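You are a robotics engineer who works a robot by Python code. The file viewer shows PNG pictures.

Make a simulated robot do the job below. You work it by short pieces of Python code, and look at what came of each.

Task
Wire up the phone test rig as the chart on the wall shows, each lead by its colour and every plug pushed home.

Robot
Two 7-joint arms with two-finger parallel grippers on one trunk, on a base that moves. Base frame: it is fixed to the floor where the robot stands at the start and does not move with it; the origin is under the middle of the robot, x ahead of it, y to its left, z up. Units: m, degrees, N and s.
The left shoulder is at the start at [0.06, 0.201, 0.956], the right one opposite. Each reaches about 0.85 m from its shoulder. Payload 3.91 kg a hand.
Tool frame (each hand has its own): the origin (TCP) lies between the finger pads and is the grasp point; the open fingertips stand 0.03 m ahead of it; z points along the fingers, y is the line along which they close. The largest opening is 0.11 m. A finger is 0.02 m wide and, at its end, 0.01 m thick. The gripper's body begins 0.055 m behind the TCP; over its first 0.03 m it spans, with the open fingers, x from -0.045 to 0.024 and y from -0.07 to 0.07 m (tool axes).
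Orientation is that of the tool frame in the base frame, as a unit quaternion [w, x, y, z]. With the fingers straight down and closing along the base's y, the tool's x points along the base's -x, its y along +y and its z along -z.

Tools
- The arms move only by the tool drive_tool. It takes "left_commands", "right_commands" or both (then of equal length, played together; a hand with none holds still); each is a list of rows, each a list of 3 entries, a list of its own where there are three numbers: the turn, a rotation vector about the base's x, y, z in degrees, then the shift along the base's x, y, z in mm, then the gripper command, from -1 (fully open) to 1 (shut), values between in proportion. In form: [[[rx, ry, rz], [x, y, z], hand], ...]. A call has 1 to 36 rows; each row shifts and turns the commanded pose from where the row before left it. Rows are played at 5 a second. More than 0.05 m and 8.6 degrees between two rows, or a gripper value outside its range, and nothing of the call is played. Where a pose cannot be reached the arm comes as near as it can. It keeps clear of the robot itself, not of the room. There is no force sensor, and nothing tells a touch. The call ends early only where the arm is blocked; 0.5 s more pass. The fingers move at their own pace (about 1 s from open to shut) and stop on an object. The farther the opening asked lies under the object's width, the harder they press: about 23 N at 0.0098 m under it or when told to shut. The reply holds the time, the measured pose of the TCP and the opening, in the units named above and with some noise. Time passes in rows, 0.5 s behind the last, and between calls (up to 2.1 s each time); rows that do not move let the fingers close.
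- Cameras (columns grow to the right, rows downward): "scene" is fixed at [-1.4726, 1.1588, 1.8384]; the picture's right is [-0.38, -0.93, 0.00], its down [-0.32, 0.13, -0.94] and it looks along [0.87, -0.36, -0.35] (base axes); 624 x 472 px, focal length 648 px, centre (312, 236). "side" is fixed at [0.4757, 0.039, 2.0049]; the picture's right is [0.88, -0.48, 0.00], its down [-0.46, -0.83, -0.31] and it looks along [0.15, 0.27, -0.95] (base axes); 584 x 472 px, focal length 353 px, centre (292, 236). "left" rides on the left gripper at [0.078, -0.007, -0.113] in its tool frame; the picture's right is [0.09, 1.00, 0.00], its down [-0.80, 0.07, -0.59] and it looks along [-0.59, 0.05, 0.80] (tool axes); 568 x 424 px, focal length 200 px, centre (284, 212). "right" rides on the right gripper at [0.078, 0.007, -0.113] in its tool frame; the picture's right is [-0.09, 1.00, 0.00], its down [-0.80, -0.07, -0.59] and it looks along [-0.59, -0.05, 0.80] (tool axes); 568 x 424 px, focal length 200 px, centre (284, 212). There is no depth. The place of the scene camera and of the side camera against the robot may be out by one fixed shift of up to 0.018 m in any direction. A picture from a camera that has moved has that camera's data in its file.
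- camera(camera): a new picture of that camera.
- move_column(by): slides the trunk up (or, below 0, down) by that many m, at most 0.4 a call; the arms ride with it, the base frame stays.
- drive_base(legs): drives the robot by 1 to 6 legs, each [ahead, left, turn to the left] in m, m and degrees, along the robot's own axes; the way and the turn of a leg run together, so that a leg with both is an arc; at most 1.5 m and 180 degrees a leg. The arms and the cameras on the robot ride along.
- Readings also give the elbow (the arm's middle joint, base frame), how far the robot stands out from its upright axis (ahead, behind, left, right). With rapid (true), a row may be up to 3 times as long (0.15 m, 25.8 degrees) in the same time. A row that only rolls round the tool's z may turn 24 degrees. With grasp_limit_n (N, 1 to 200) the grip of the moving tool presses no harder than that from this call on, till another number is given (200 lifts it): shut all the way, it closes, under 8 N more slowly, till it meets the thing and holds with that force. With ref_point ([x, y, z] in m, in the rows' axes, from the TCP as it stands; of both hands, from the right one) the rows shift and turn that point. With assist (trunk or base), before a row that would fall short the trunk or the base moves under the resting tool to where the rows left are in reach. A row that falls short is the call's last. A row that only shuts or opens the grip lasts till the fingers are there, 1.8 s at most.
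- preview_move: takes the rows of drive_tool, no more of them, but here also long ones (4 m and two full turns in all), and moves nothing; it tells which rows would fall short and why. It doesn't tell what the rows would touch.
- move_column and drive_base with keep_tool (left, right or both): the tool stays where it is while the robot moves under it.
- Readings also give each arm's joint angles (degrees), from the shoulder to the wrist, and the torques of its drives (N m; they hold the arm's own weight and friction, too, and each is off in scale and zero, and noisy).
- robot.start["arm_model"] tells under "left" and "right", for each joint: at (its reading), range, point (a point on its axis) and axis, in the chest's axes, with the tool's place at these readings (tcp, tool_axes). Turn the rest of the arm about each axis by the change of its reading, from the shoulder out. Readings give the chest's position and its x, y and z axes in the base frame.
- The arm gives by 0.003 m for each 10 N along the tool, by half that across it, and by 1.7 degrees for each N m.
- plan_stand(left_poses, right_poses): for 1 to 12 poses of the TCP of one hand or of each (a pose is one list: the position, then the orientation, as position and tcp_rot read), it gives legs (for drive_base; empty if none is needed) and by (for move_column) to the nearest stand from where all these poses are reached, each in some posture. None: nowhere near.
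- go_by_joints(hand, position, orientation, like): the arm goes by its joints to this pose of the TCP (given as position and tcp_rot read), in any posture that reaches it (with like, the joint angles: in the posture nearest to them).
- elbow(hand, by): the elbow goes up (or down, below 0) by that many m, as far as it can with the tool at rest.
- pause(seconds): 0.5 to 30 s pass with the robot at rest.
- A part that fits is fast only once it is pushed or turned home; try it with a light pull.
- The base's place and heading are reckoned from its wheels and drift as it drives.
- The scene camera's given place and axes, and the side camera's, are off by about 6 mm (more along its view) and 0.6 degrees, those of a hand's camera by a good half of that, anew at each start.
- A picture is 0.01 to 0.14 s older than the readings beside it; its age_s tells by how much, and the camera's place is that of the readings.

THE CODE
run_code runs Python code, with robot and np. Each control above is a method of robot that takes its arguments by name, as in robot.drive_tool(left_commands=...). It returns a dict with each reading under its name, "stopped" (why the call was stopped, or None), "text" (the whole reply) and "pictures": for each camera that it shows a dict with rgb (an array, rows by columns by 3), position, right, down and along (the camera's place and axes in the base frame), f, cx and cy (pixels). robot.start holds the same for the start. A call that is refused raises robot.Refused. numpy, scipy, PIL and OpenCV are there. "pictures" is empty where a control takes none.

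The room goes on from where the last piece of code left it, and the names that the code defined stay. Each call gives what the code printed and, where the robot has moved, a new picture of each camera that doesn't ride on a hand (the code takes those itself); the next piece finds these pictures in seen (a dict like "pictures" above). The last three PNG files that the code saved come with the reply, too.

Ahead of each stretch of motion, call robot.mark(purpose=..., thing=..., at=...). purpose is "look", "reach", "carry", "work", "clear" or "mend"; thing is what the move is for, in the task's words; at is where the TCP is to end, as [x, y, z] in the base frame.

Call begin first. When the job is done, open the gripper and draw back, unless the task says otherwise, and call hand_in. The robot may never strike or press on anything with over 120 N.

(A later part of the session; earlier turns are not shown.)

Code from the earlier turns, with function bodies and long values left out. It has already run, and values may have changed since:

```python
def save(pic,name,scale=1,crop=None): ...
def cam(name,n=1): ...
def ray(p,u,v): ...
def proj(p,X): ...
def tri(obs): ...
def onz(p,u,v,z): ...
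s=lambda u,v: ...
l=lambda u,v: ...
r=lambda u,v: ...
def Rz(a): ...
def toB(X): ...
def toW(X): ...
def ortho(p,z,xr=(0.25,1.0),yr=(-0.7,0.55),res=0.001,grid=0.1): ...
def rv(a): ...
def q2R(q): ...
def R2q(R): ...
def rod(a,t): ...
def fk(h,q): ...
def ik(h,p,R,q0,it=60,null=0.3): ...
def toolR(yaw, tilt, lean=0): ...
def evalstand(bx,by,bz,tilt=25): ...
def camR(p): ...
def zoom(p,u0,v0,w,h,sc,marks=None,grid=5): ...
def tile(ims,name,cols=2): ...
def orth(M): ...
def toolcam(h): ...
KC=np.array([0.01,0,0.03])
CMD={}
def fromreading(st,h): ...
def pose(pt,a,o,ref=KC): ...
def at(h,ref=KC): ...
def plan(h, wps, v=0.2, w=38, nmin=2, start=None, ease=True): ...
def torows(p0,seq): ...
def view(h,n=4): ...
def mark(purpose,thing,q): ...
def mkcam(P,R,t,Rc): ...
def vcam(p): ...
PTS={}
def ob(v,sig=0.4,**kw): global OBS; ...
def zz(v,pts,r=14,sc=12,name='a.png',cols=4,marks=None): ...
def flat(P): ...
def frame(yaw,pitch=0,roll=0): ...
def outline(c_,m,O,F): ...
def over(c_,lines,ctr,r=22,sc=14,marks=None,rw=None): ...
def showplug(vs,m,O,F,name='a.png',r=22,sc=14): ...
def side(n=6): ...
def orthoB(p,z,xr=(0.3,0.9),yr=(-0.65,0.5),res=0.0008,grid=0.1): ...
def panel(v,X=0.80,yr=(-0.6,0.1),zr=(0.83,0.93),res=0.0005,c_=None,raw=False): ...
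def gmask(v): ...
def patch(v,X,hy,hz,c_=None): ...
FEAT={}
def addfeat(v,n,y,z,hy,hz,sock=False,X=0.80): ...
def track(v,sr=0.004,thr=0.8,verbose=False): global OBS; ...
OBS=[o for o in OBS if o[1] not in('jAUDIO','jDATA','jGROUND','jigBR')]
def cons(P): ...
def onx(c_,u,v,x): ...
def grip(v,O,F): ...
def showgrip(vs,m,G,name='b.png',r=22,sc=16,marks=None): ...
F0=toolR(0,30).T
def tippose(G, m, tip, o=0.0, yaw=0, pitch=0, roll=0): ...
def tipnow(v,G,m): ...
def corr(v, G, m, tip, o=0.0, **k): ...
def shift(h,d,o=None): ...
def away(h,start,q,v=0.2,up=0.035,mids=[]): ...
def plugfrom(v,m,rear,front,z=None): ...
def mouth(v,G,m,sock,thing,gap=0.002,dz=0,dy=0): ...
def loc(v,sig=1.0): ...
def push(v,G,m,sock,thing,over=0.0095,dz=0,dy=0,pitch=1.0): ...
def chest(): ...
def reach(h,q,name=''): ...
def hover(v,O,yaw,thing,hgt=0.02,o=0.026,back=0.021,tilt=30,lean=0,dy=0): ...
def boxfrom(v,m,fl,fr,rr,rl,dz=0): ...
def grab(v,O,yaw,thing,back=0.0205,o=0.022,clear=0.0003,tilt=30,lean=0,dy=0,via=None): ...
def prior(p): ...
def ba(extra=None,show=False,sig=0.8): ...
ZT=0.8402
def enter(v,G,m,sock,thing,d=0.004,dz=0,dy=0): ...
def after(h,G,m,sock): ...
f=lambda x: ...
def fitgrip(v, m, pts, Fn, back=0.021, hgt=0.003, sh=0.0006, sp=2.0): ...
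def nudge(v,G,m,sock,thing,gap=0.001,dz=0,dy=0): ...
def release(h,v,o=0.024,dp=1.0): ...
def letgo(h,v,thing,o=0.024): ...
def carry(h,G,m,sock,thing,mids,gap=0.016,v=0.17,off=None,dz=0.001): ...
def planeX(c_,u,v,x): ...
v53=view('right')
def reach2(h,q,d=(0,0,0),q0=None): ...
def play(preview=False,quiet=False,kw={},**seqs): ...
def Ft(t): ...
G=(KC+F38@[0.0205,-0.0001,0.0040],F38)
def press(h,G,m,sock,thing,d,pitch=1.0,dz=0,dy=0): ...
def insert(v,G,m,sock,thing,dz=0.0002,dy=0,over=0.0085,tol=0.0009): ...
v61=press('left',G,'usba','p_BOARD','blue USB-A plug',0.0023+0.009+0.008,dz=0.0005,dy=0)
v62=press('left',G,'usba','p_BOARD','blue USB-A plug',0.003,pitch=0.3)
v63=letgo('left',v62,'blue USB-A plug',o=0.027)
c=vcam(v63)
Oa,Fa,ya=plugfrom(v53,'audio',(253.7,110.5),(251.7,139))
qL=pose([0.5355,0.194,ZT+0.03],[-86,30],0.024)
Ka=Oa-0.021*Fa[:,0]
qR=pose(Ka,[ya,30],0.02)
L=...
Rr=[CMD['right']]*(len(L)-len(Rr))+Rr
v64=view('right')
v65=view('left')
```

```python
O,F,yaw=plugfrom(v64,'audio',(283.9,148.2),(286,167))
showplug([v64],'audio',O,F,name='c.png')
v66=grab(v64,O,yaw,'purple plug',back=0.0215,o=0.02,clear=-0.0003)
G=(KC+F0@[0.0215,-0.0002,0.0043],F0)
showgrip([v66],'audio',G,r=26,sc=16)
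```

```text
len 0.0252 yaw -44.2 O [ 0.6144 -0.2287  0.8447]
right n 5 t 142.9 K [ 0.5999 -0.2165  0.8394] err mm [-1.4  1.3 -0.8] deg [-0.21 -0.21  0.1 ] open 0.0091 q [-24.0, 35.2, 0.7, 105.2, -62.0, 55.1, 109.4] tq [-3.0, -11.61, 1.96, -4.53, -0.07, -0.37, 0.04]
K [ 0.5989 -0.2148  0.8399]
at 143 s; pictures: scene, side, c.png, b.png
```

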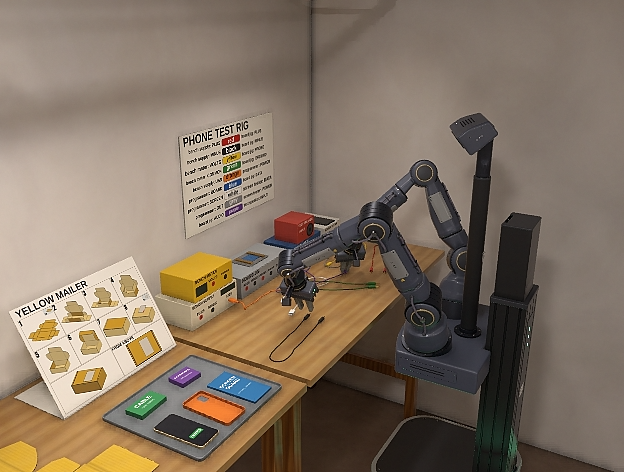

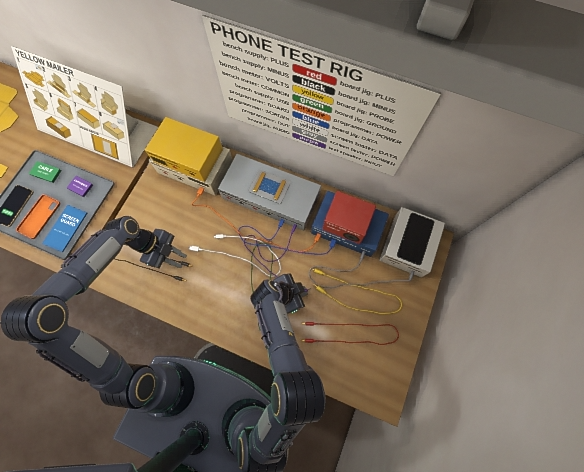

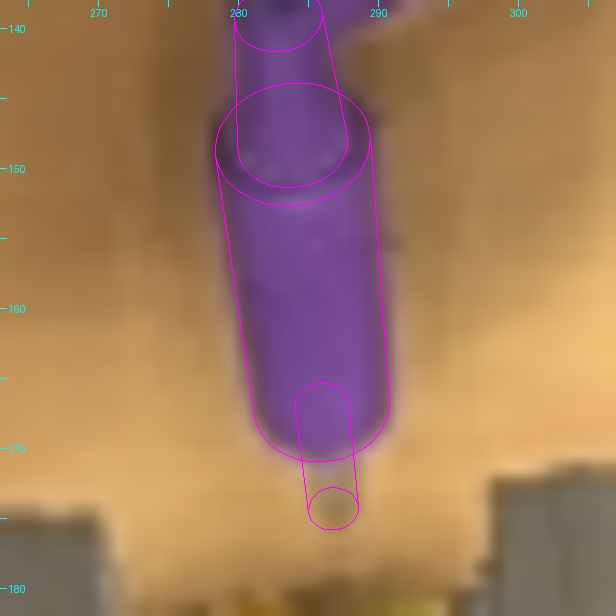

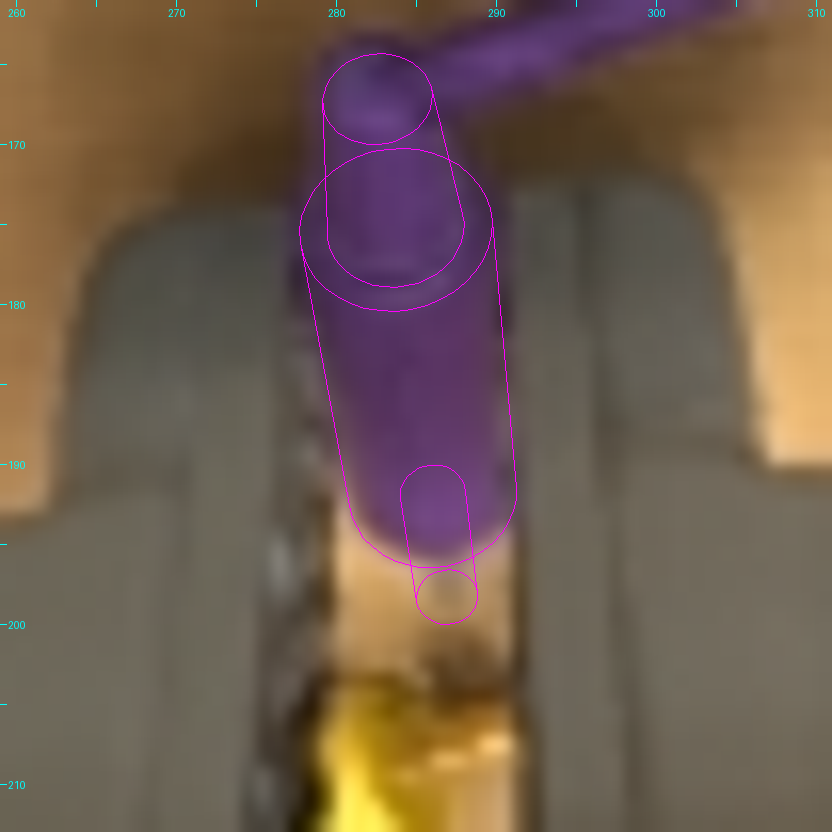

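```python
G=(KC+F0@[0.0212,-0.0001,0.0041],F0)
mids=[dict(pose([0.605,-0.212,0.88],[-36,30],0),v=0.12),pose([0.68,-0.22,0.945],[-10,30],0)]
v67=carry('right',G,'audio','k_INPUT','purple plug',mids,gap=0.018,off=[-0.001,0.0005,-0.0005])
print([(o[1],) for o in OBS if o[0]==v67['id']])
print({n:sorted(set(o[0] for o in OBS if o[1]==n)) for n in PTS if n.startswith('k_')})
```

```text
every row is in reach
right n 11 t 145.6 K [ 0.7522 -0.2377  0.9477] err mm [-0.8  0.9 -3.2] deg [ 0.06  0.05 -0.2 ] open 0.009 q [-3.8, 36.6, 14.9, 73.5, -43.8, 51.7, 31.0] tq [-4.29, -20.32, 3.48, -6.81, -0.21, -0.44, -0.12]
feats 24 tip-socket mm [-17.89  -0.11   0.09] ang [-0.25 -0.08  0.02]
[('j_GROUND',), ('j_da',), ('j_ta',), ('j_au',), ('j_io',), ('j_nd',), ('p_po',), ('p_bo',), ('p_rd',), ('p_sc',), ('t_DATA',), ('t_da',), ('t_ta',), ('t_po',), ('t_er',), ('p_SCREEN',), ('p_ee',), ('p_ou',), ('p_ut',), ('j_PROBE',), ('j_be',), ('j_gr',), ('p_ar',), ('p_pro',)]
{'k_INPUT': [47, 50, 51], 'k_in': [47], 'k_ut': [47], 'k_te': [47]}
at 146 s; pictures: scene, side, b.png, a.png
```

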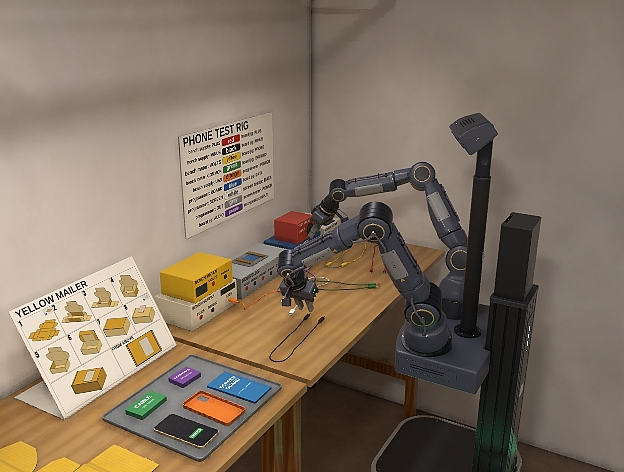

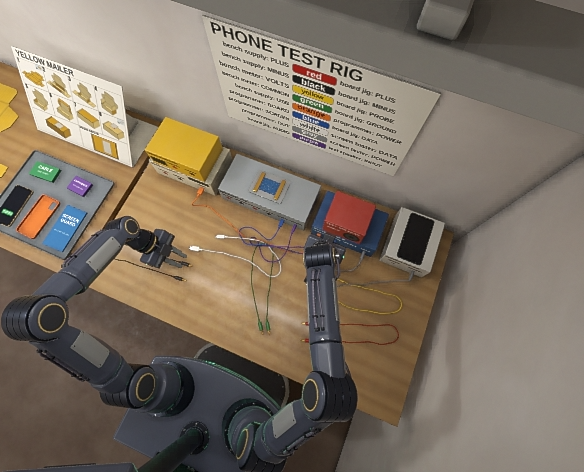

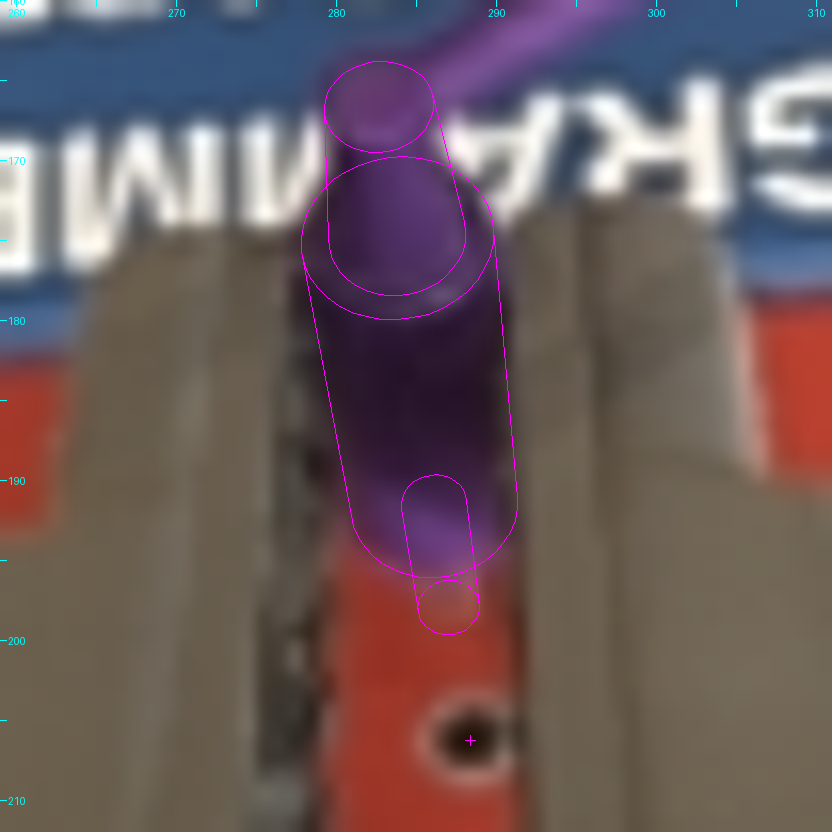

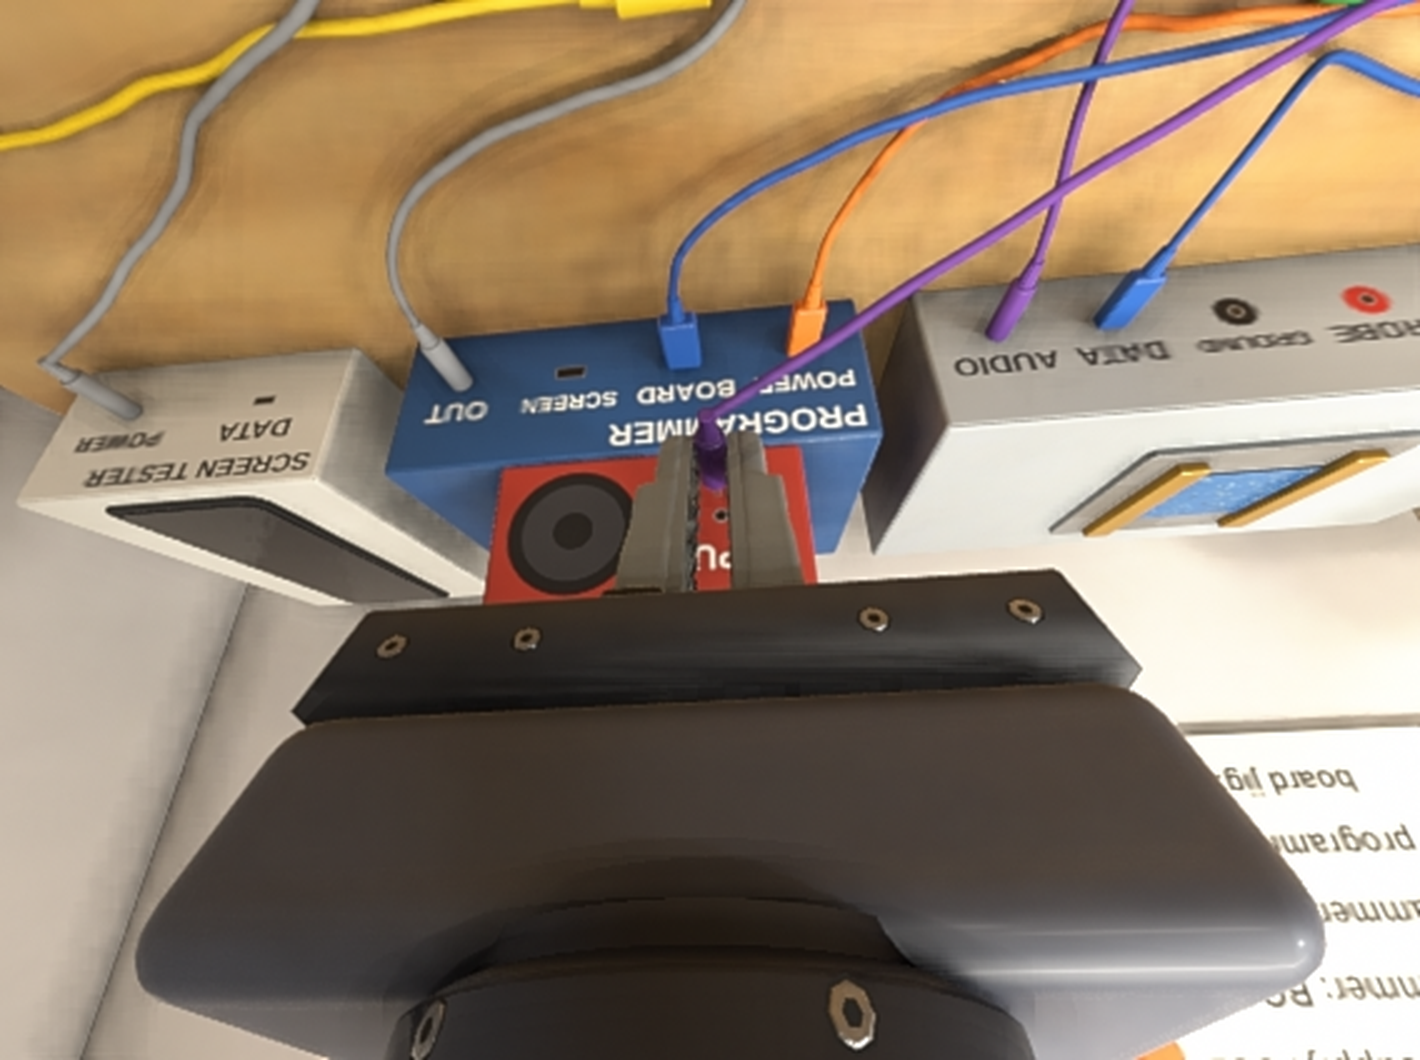

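```python
G=(KC+F0@[0.0212,0.0,0.0041],F0)
v68=insert(v67,G,'audio','k_INPUT','purple plug',over=0.008)
save(v68,'a.png',2)
S=side(); orthoB(S,ZT+0.006,xr=(0.4,0.82),yr=(-0.3,0.3),res=0.0004,grid=0.05).save('c.png')
```

```text
right n 3 t 147.3 K [ 0.7671 -0.2377  0.9478] err mm [-1.7  0.1 -2.4] deg [ 0.09  0.16 -0.19] open 0.009 q [-2.9, 39.3, 16.6, 69.3, -44.7, 53.5, 30.0] tq [-4.5, -22.06, 3.78, -6.42, -0.18, -0.45, -0.05]
feats 23 tip-socket mm [-3.2   0.16 -0.27] ang [-0.25 -0.14  0.02]
right n 6 t 148.9 K [ 0.7903 -0.2378  0.948 ] err mm [-9.7 -0.7 -0.3] deg [-0.13  1.47  0.08] open 0.009 q [-3.2, 42.2, 16.7, 64.1, -44.0, 55.6, 27.5] tq [-4.19, -22.93, 3.71, -10.65, -1.26, -3.19, -0.03]
feats 22 rms 0.06 tip-socket mm [10.61  0.26  1.02] ang [-0.01 -0.44 -0.17] give mm [-9.7  0.8 -0.3]
at 149 s; pictures: scene, side, b.png, a.png, c.png
```

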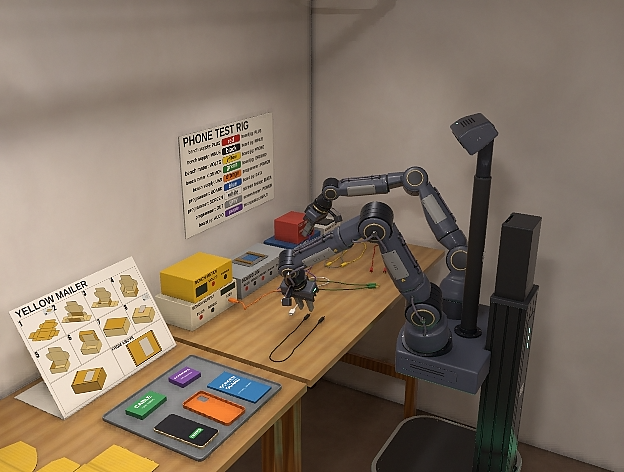

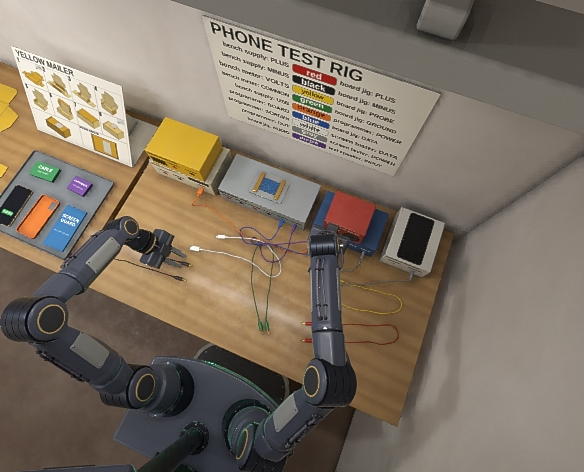

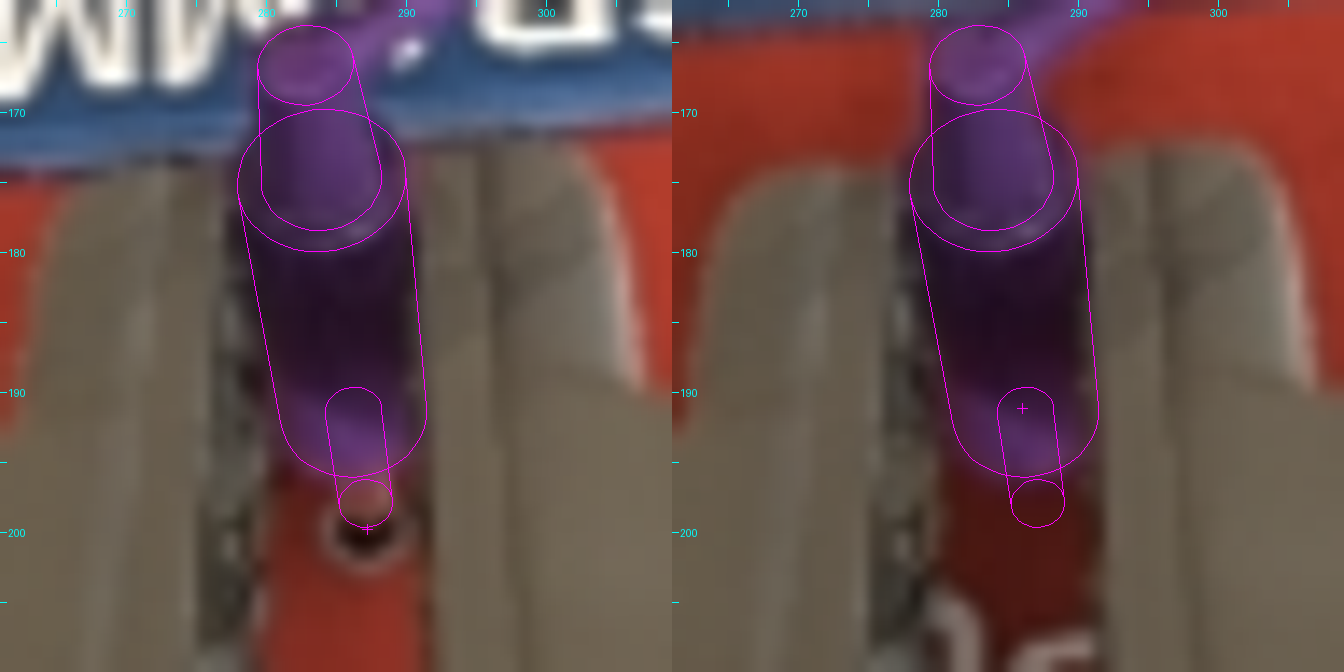

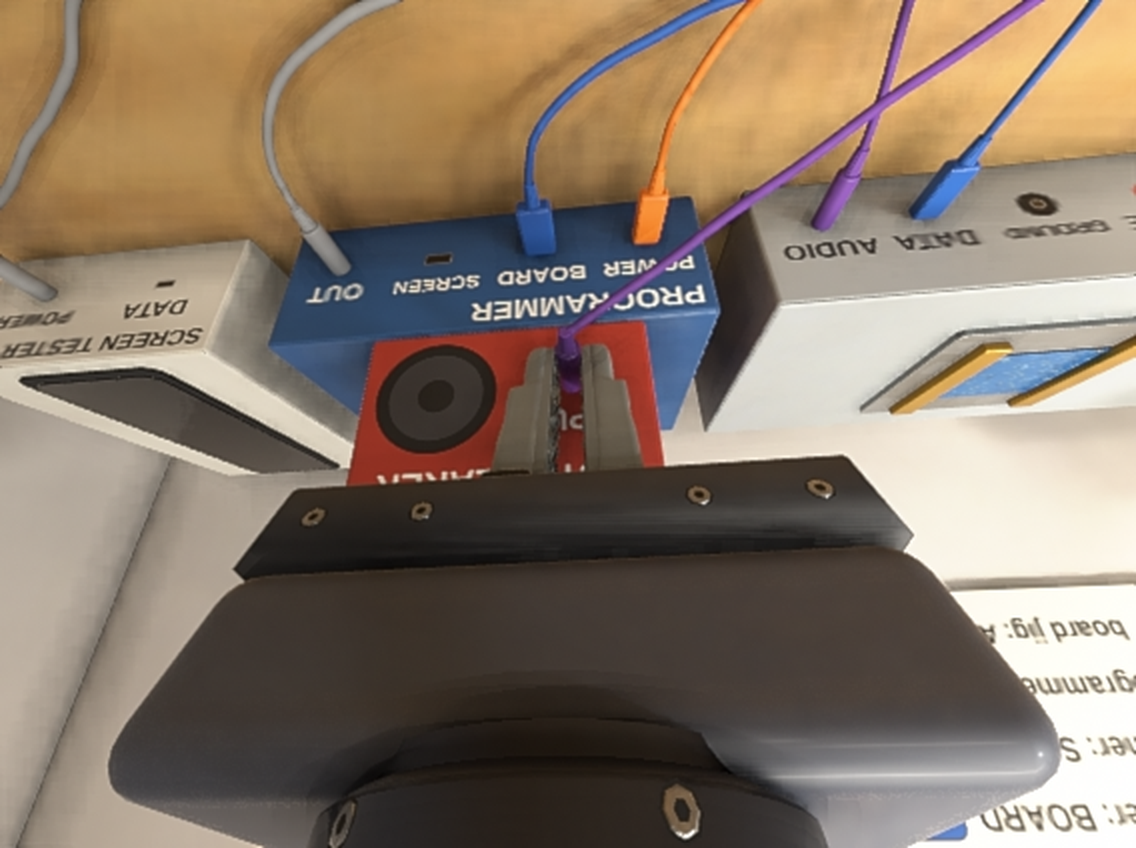

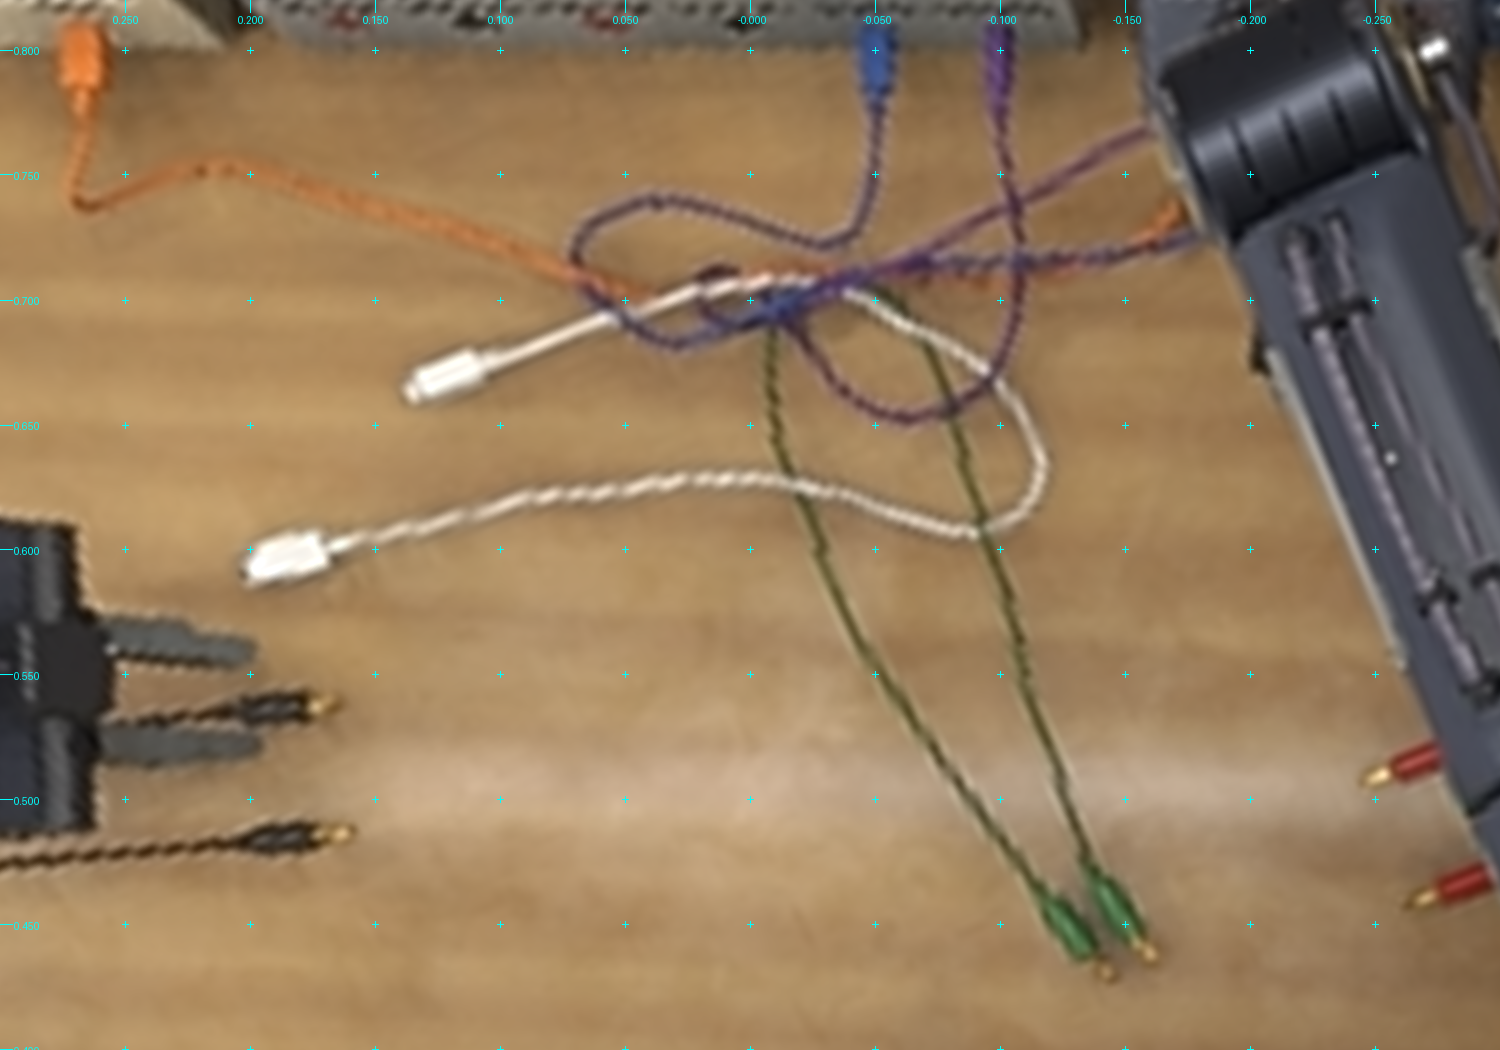

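```python
FEAT['k_INPUT']['on']=False
v69=letgo('right',v68,'purple plug',o=0.02)
c=vcam(v69); over(c,outline(c,'audio',PTS['k_INPUT'],frame(0)),proj(c,PTS['k_INPUT']-[0.01,0,0]),26,16).save('b.png')
q=pose([0.624,-0.122,0.872],[0,10],0.016); reach('right',q)
reach('right',pose([0.56,-0.47,0.865],[0,10],0.016))
reach('right',pose([0.56,-0.47,0.865],[60,10],0.016))
mark('reach','white lead',q)
play(right=away('right',CMD['right'],q,v=0.2,up=0.035,mids=[pose([0.68,-0.185,0.965],[0,22],0.018),pose([0.63,-0.128,0.905],[0,11],0.016)]))
v70=view('right'); print(track(v70)); loc(v70); save(v70,'a.png',2.5)
```

```text
right err 0.000 margin 54 [-17.  40.  12.  84. -35.  61.  43.] elbow [ 0.37 -0.31  1.22]
         right err 0.000 margin 56 [ 32.  18.  16.  96. -26.  53.  -6.] elbow [ 0.25 -0.44  1.24]
         right err 0.000 margin 51 [ 46.  23.  32.  90. -24.  64. -68.] elbow [ 0.26 -0.48  1.22]
right n 9 t 152.2 K [ 0.624 -0.122  0.872] err mm [-1.5  0.2 -1. ] deg [ 0.02  0.27 -0.07] open 0.0168 q [-13.5, 40.9, 17.7, 84.7, -39.0, 62.2, 46.3] tq [-3.93, -19.71, 3.91, -5.95, -0.01, -0.15, -0.1]
2
at 152 s; pictures: scene, side, b.png, a.png
```

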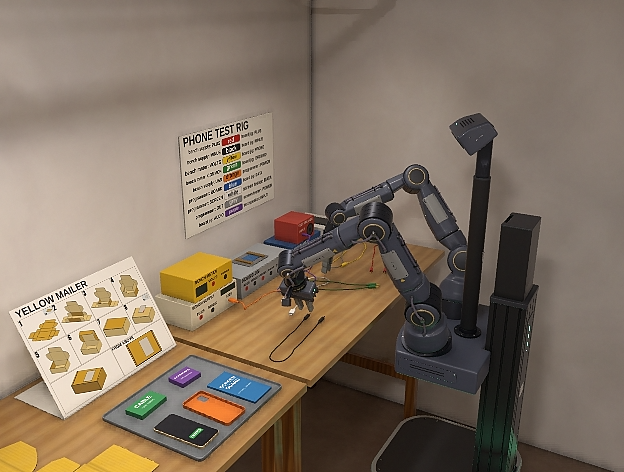

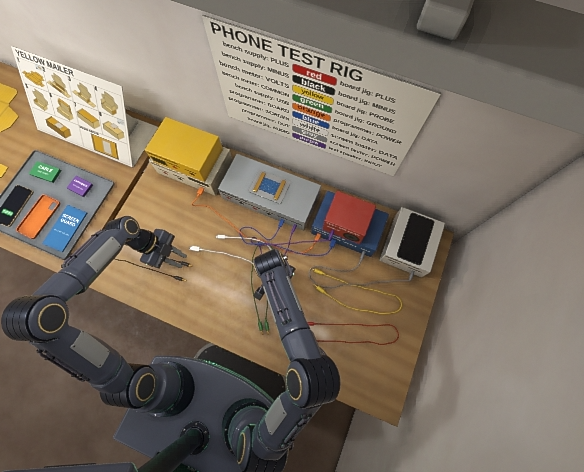

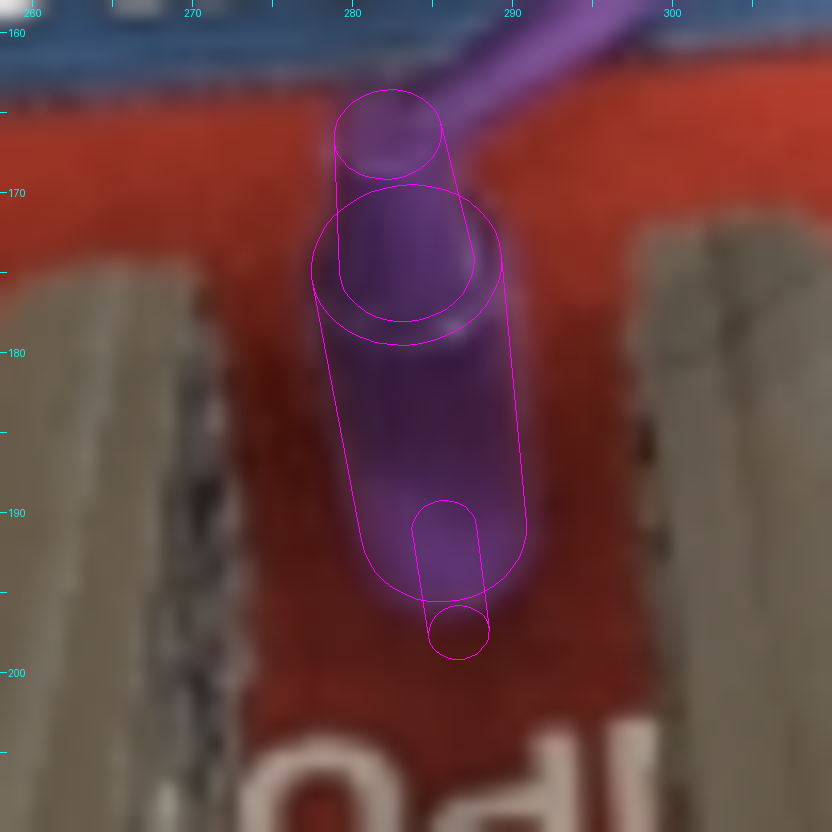

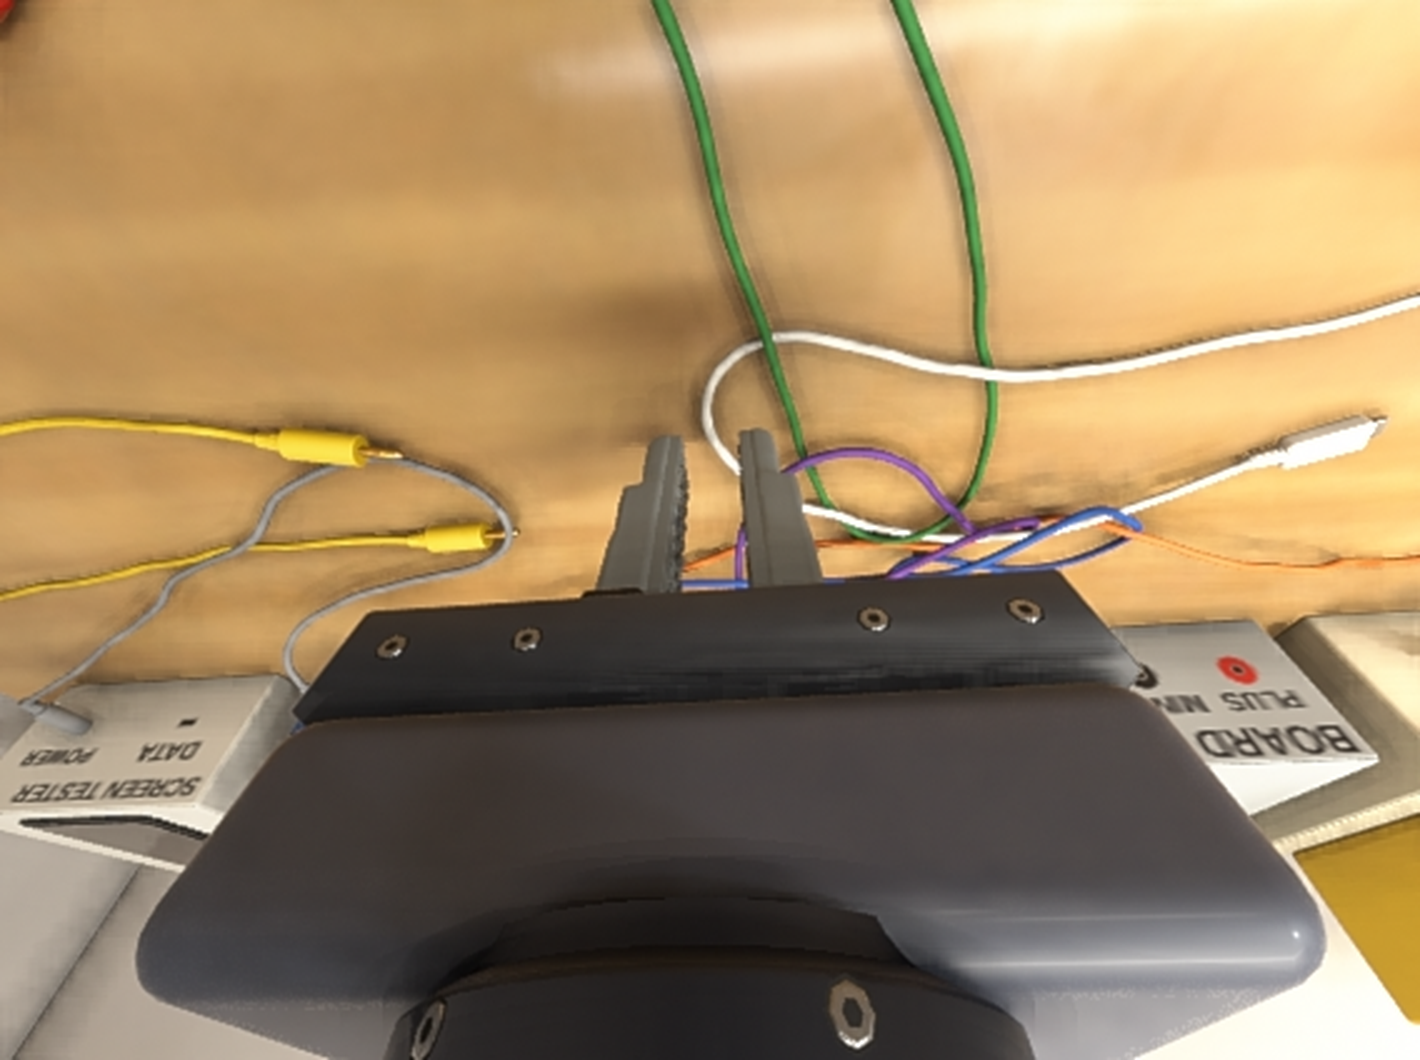

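```python
c=vcam(v70)
for p in [(292,144.5),(285,153),(283,164),(285,175),(291,184)]: print(onz(c,*p,ZT+0.0025))
off=v70['pose'][0]+v70['pose'][1]@KC-at('right'); print(off)
A=onz(c,283,164,ZT+0.0025)
q=pose(np.array([A[0]-0.006,A[1]+0.0005,ZT])-off*0.85,[0,8],0.016)
mark('reach','white lead',q)
play(right=plan('right',[dict(q,v=0.06)])+[dict(q,o=0.0)])
v71=view('right'); save(v71,'b.png',2)
```

```text
[ 0.6145 -0.115   0.8427]
[ 0.6218 -0.1216  0.8427]
[ 0.6326 -0.1243  0.8427]
[ 0.6448 -0.1236  0.8427]
[ 0.6561 -0.1186  0.8427]
[-0.0018 -0.0007  0.    ]
right n 5 t 154.5 K [ 0.6281 -0.1232  0.8402] err mm [-2.   1.2 -0.3] deg [-0.11  0.02 -0.01] open 0.0027 q [-12.5, 44.5, 16.7, 84.1, -39.1, 60.3, 45.8] tq [-4.26, -21.08, 4.24, -5.89, -0.01, -0.16, -0.09]
at 155 s; pictures: scene, side, b.png
```

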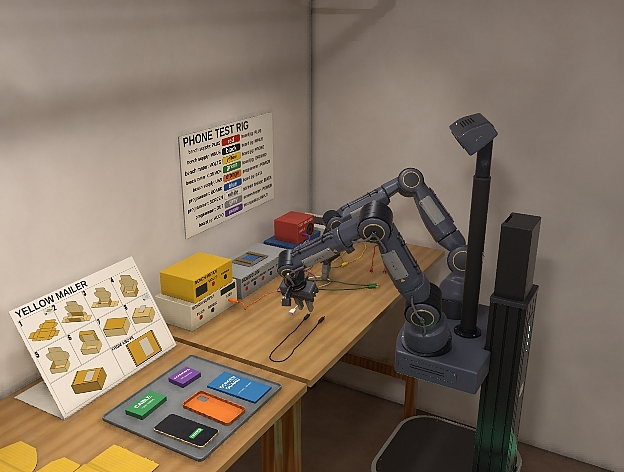

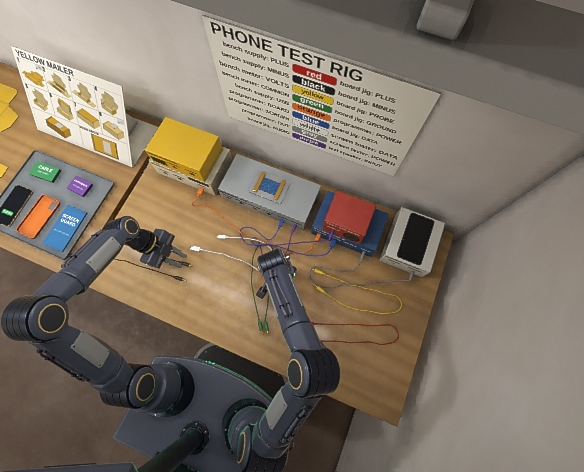

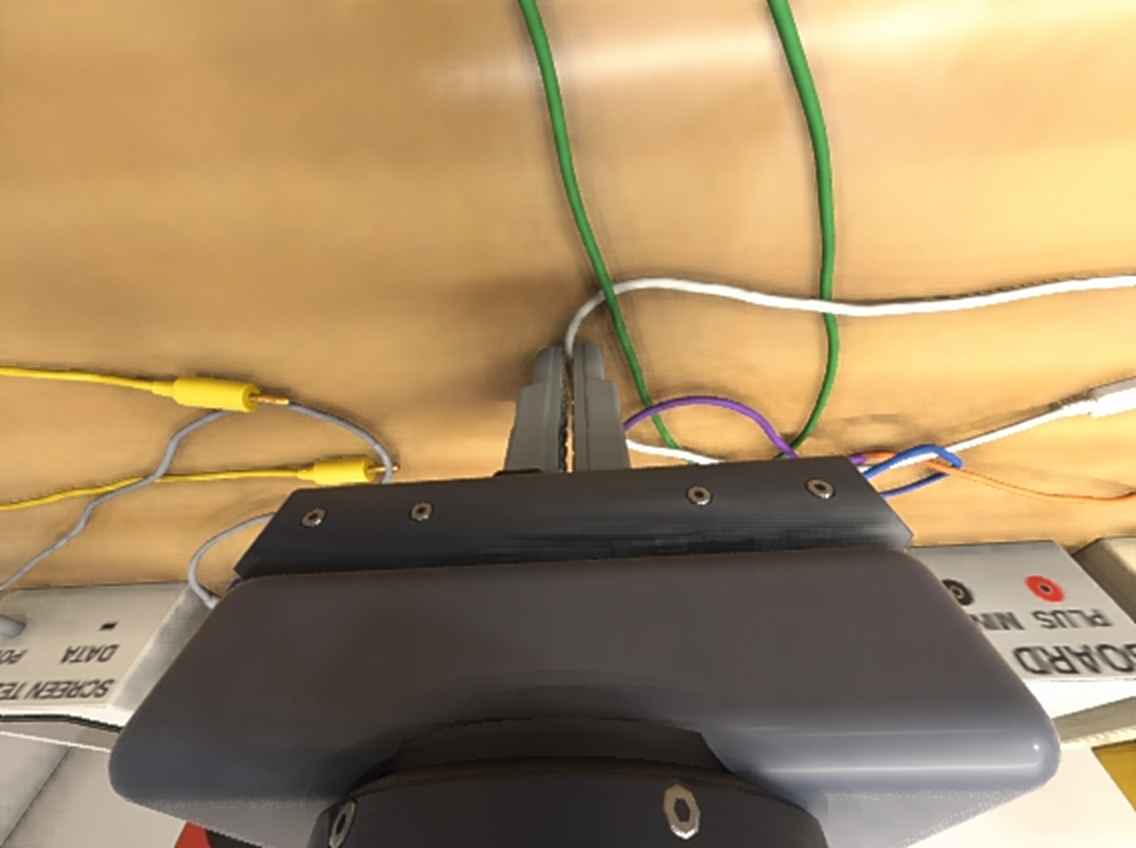

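```python
q=pose([0.605,-0.222,0.860],[5,10],0.0)
mark('work','white lead',q)
play(right=plan('right',[pose([0.622,-0.15,0.848],[1,8],0.0),q],v=0.09))
v72=view('right'); print(track(v72)); loc(v72); save(v72,'a.png',2.5)
S=side(); orthoB(S,ZT+0.006,xr=(0.4,0.82),yr=(-0.3,0.3),res=0.0004,grid=0.05).save('c.png')
```

```text
right n 7 t 156.9 K [ 0.605 -0.222  0.86 ] err mm [-1.4  2.1  0. ] deg [ 0.03  0.12 -0.31] open 0.0027 q [0.4, 31.7, 19.4, 95.8, -38.7, 55.9, 32.4] tq [-3.38, -17.45, 3.79, -5.43, -0.07, -0.23, -0.01]
1
at 157 s; pictures: scene, side, a.png, c.png
```

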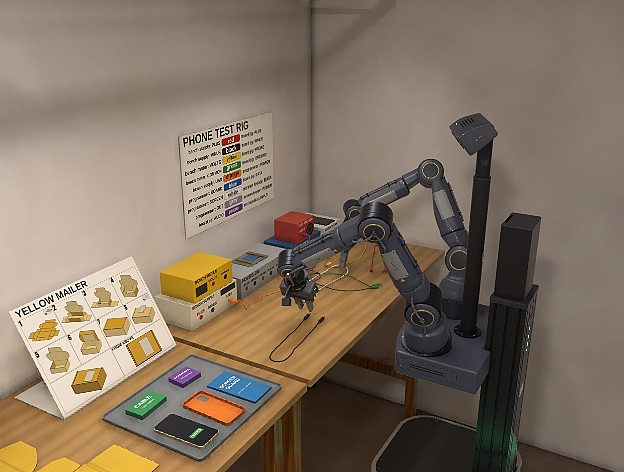

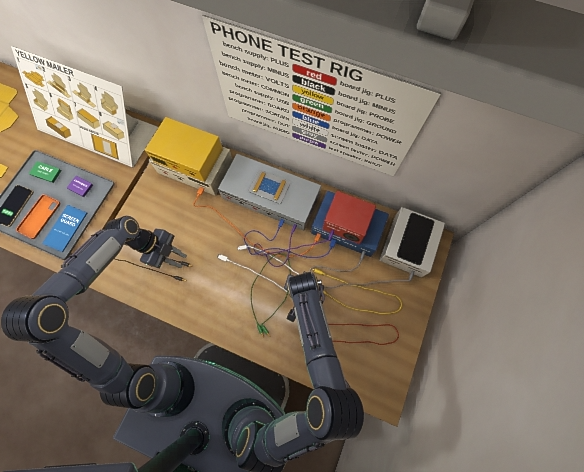

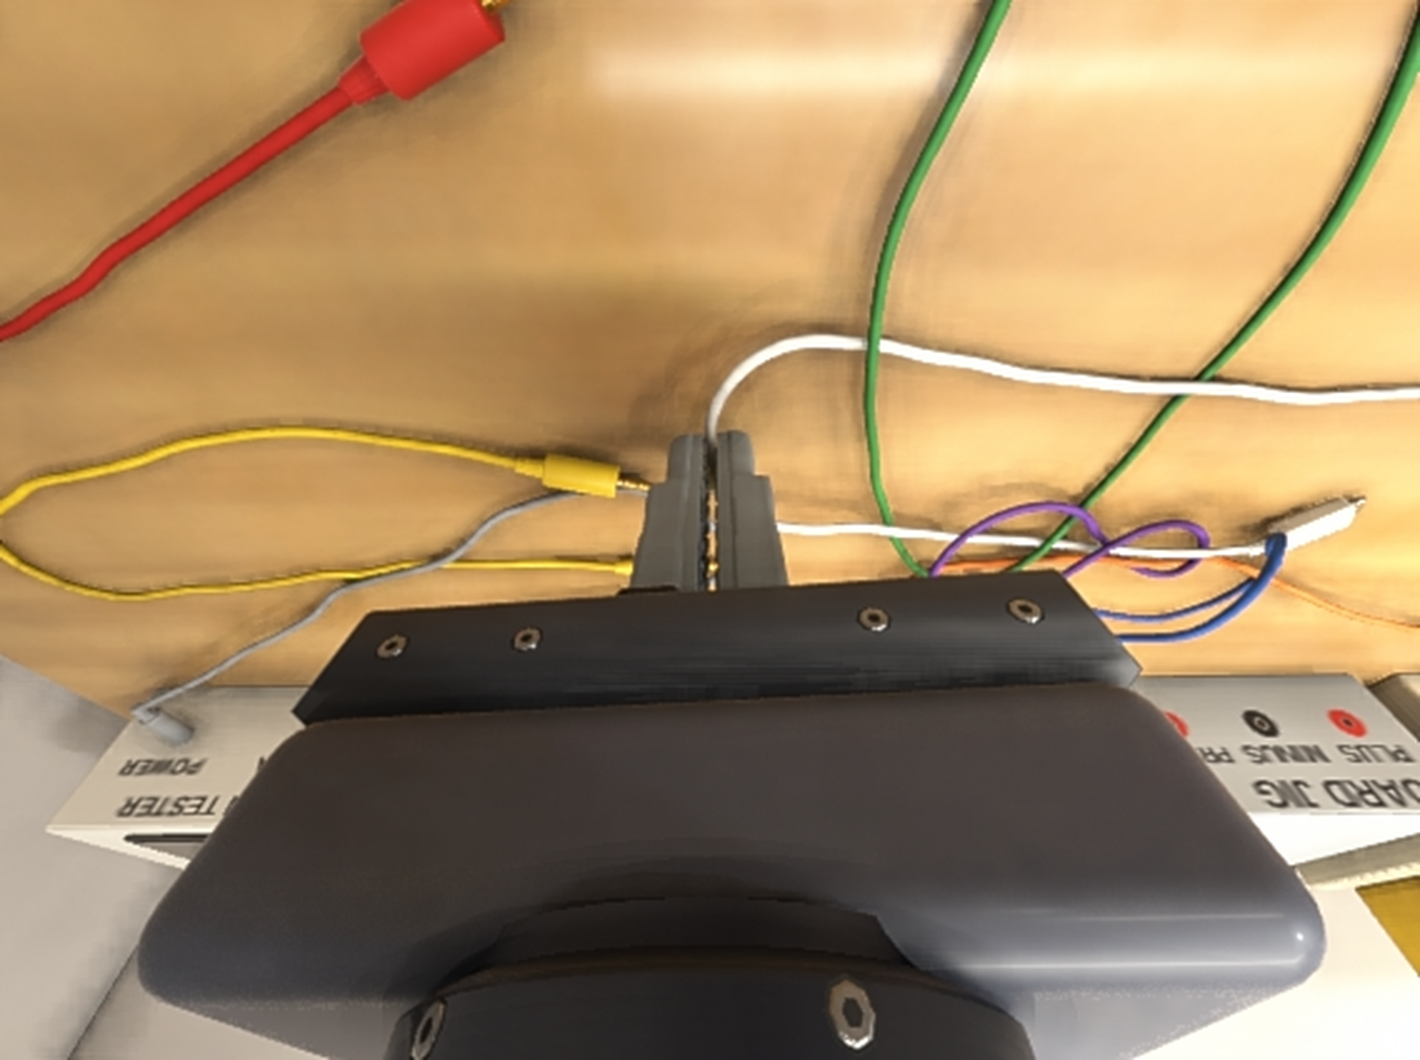

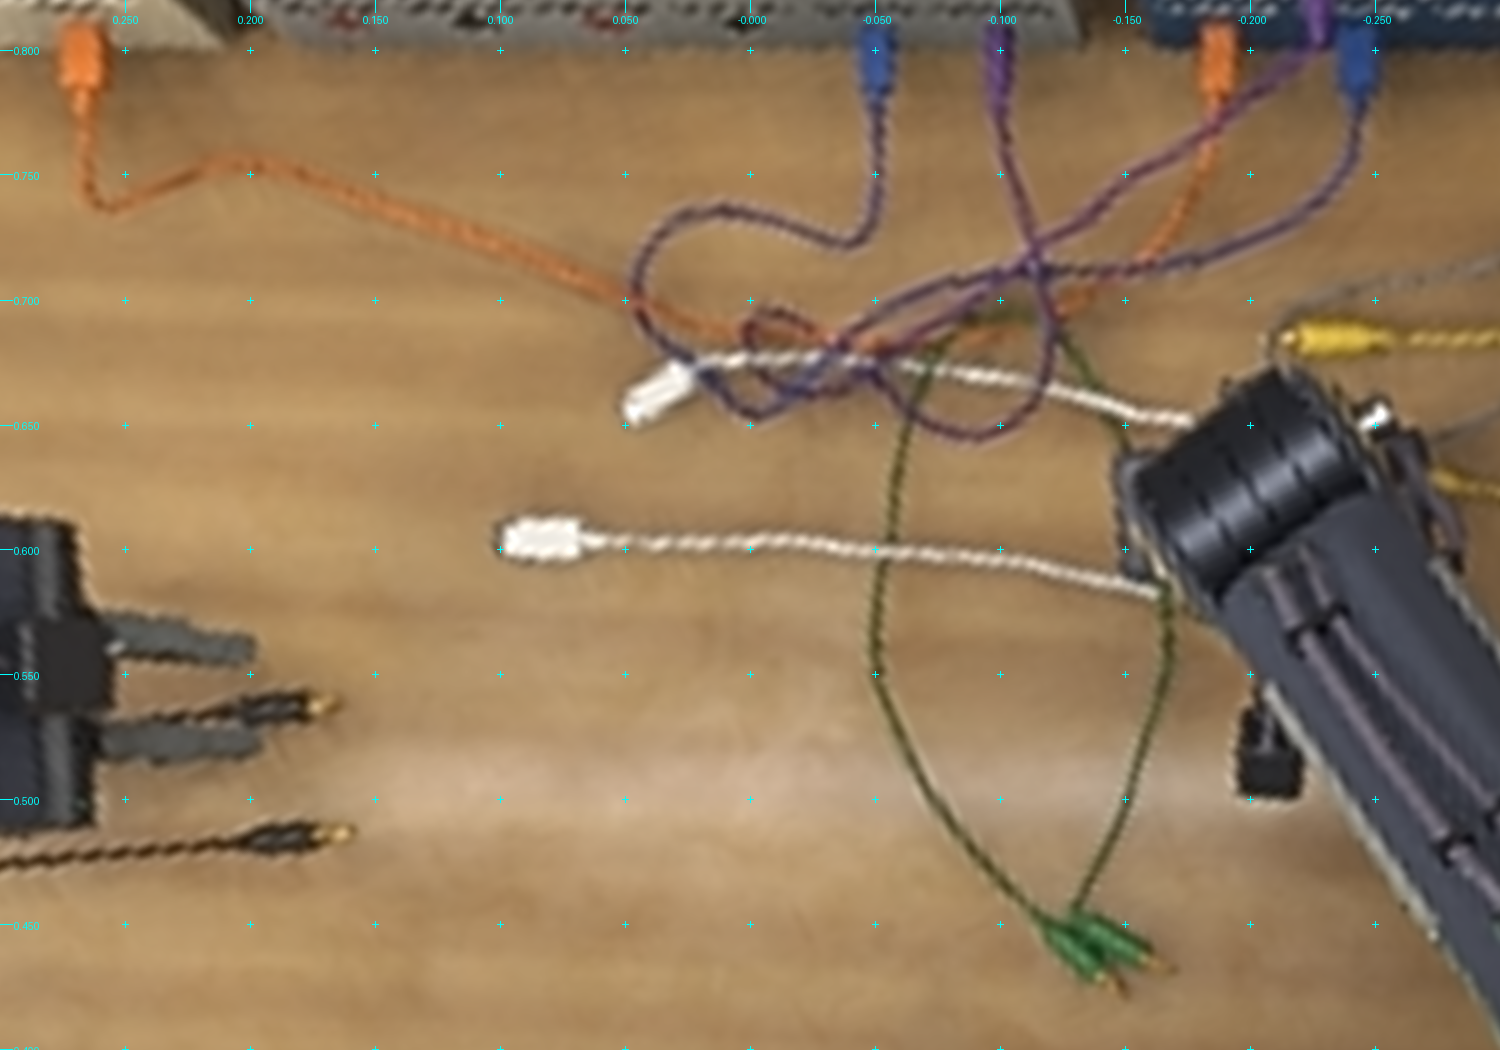

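```python
qL=pose([0.615,-0.066,0.885],[-5,12],0.018); reach('left',qL)
qR=pose([0.597,-0.258,0.862],[5,10],0.0)
L=plan('left',[pose([0.56,0.12,0.90],[-55,24],0.02),pose([0.605,-0.03,0.905],[-12,14],0.018),qL],v=0.2)
Rr=plan('right',[qR],v=0.04)
print(len(L),len(Rr))
mark('reach','green lead',qL)
play(left=L,right=Rr,preview=True)
play(left=L,right=Rr)
v73=view('left'); print(track(v73)); loc(v73); save(v73,'a.png',2.5)
v74=view('right'); print(track(v74)); loc(v74); save(v74,'b.png',2.5)
```

```text
left err 0.000 margin 61 [-42.  41. -21.  84. -11.  54.  25.] elbow [0.32 0.07 1.25]
13 6
13 every row is in reach
left n 13 t 160.7 K [ 0.615 -0.066  0.885] err mm [ 0.1 -0.1 -3.1] deg [ 0.1  -0.14 -0.31] open 0.0186 q [-39.4, 40.5, -16.4, 85.0, -14.5, 53.9, 27.9] tq [-4.91, -12.67, 0.55, -6.49, -0.23, -0.19, 0.07]
right n 13 t 160.7 K [ 0.597 -0.258  0.862] err mm [ 0.4  1.1 -1.2] deg [ 0.03  0.12 -0.31] open 0.0027 q [4.8, 28.4, 19.1, 98.1, -37.3, 54.6, 27.4] tq [-3.8, -16.62, 3.63, -5.8, -0.11, -0.14, 0.01]
4
0
at 161 s; pictures: scene, side, a.png, b.png
```

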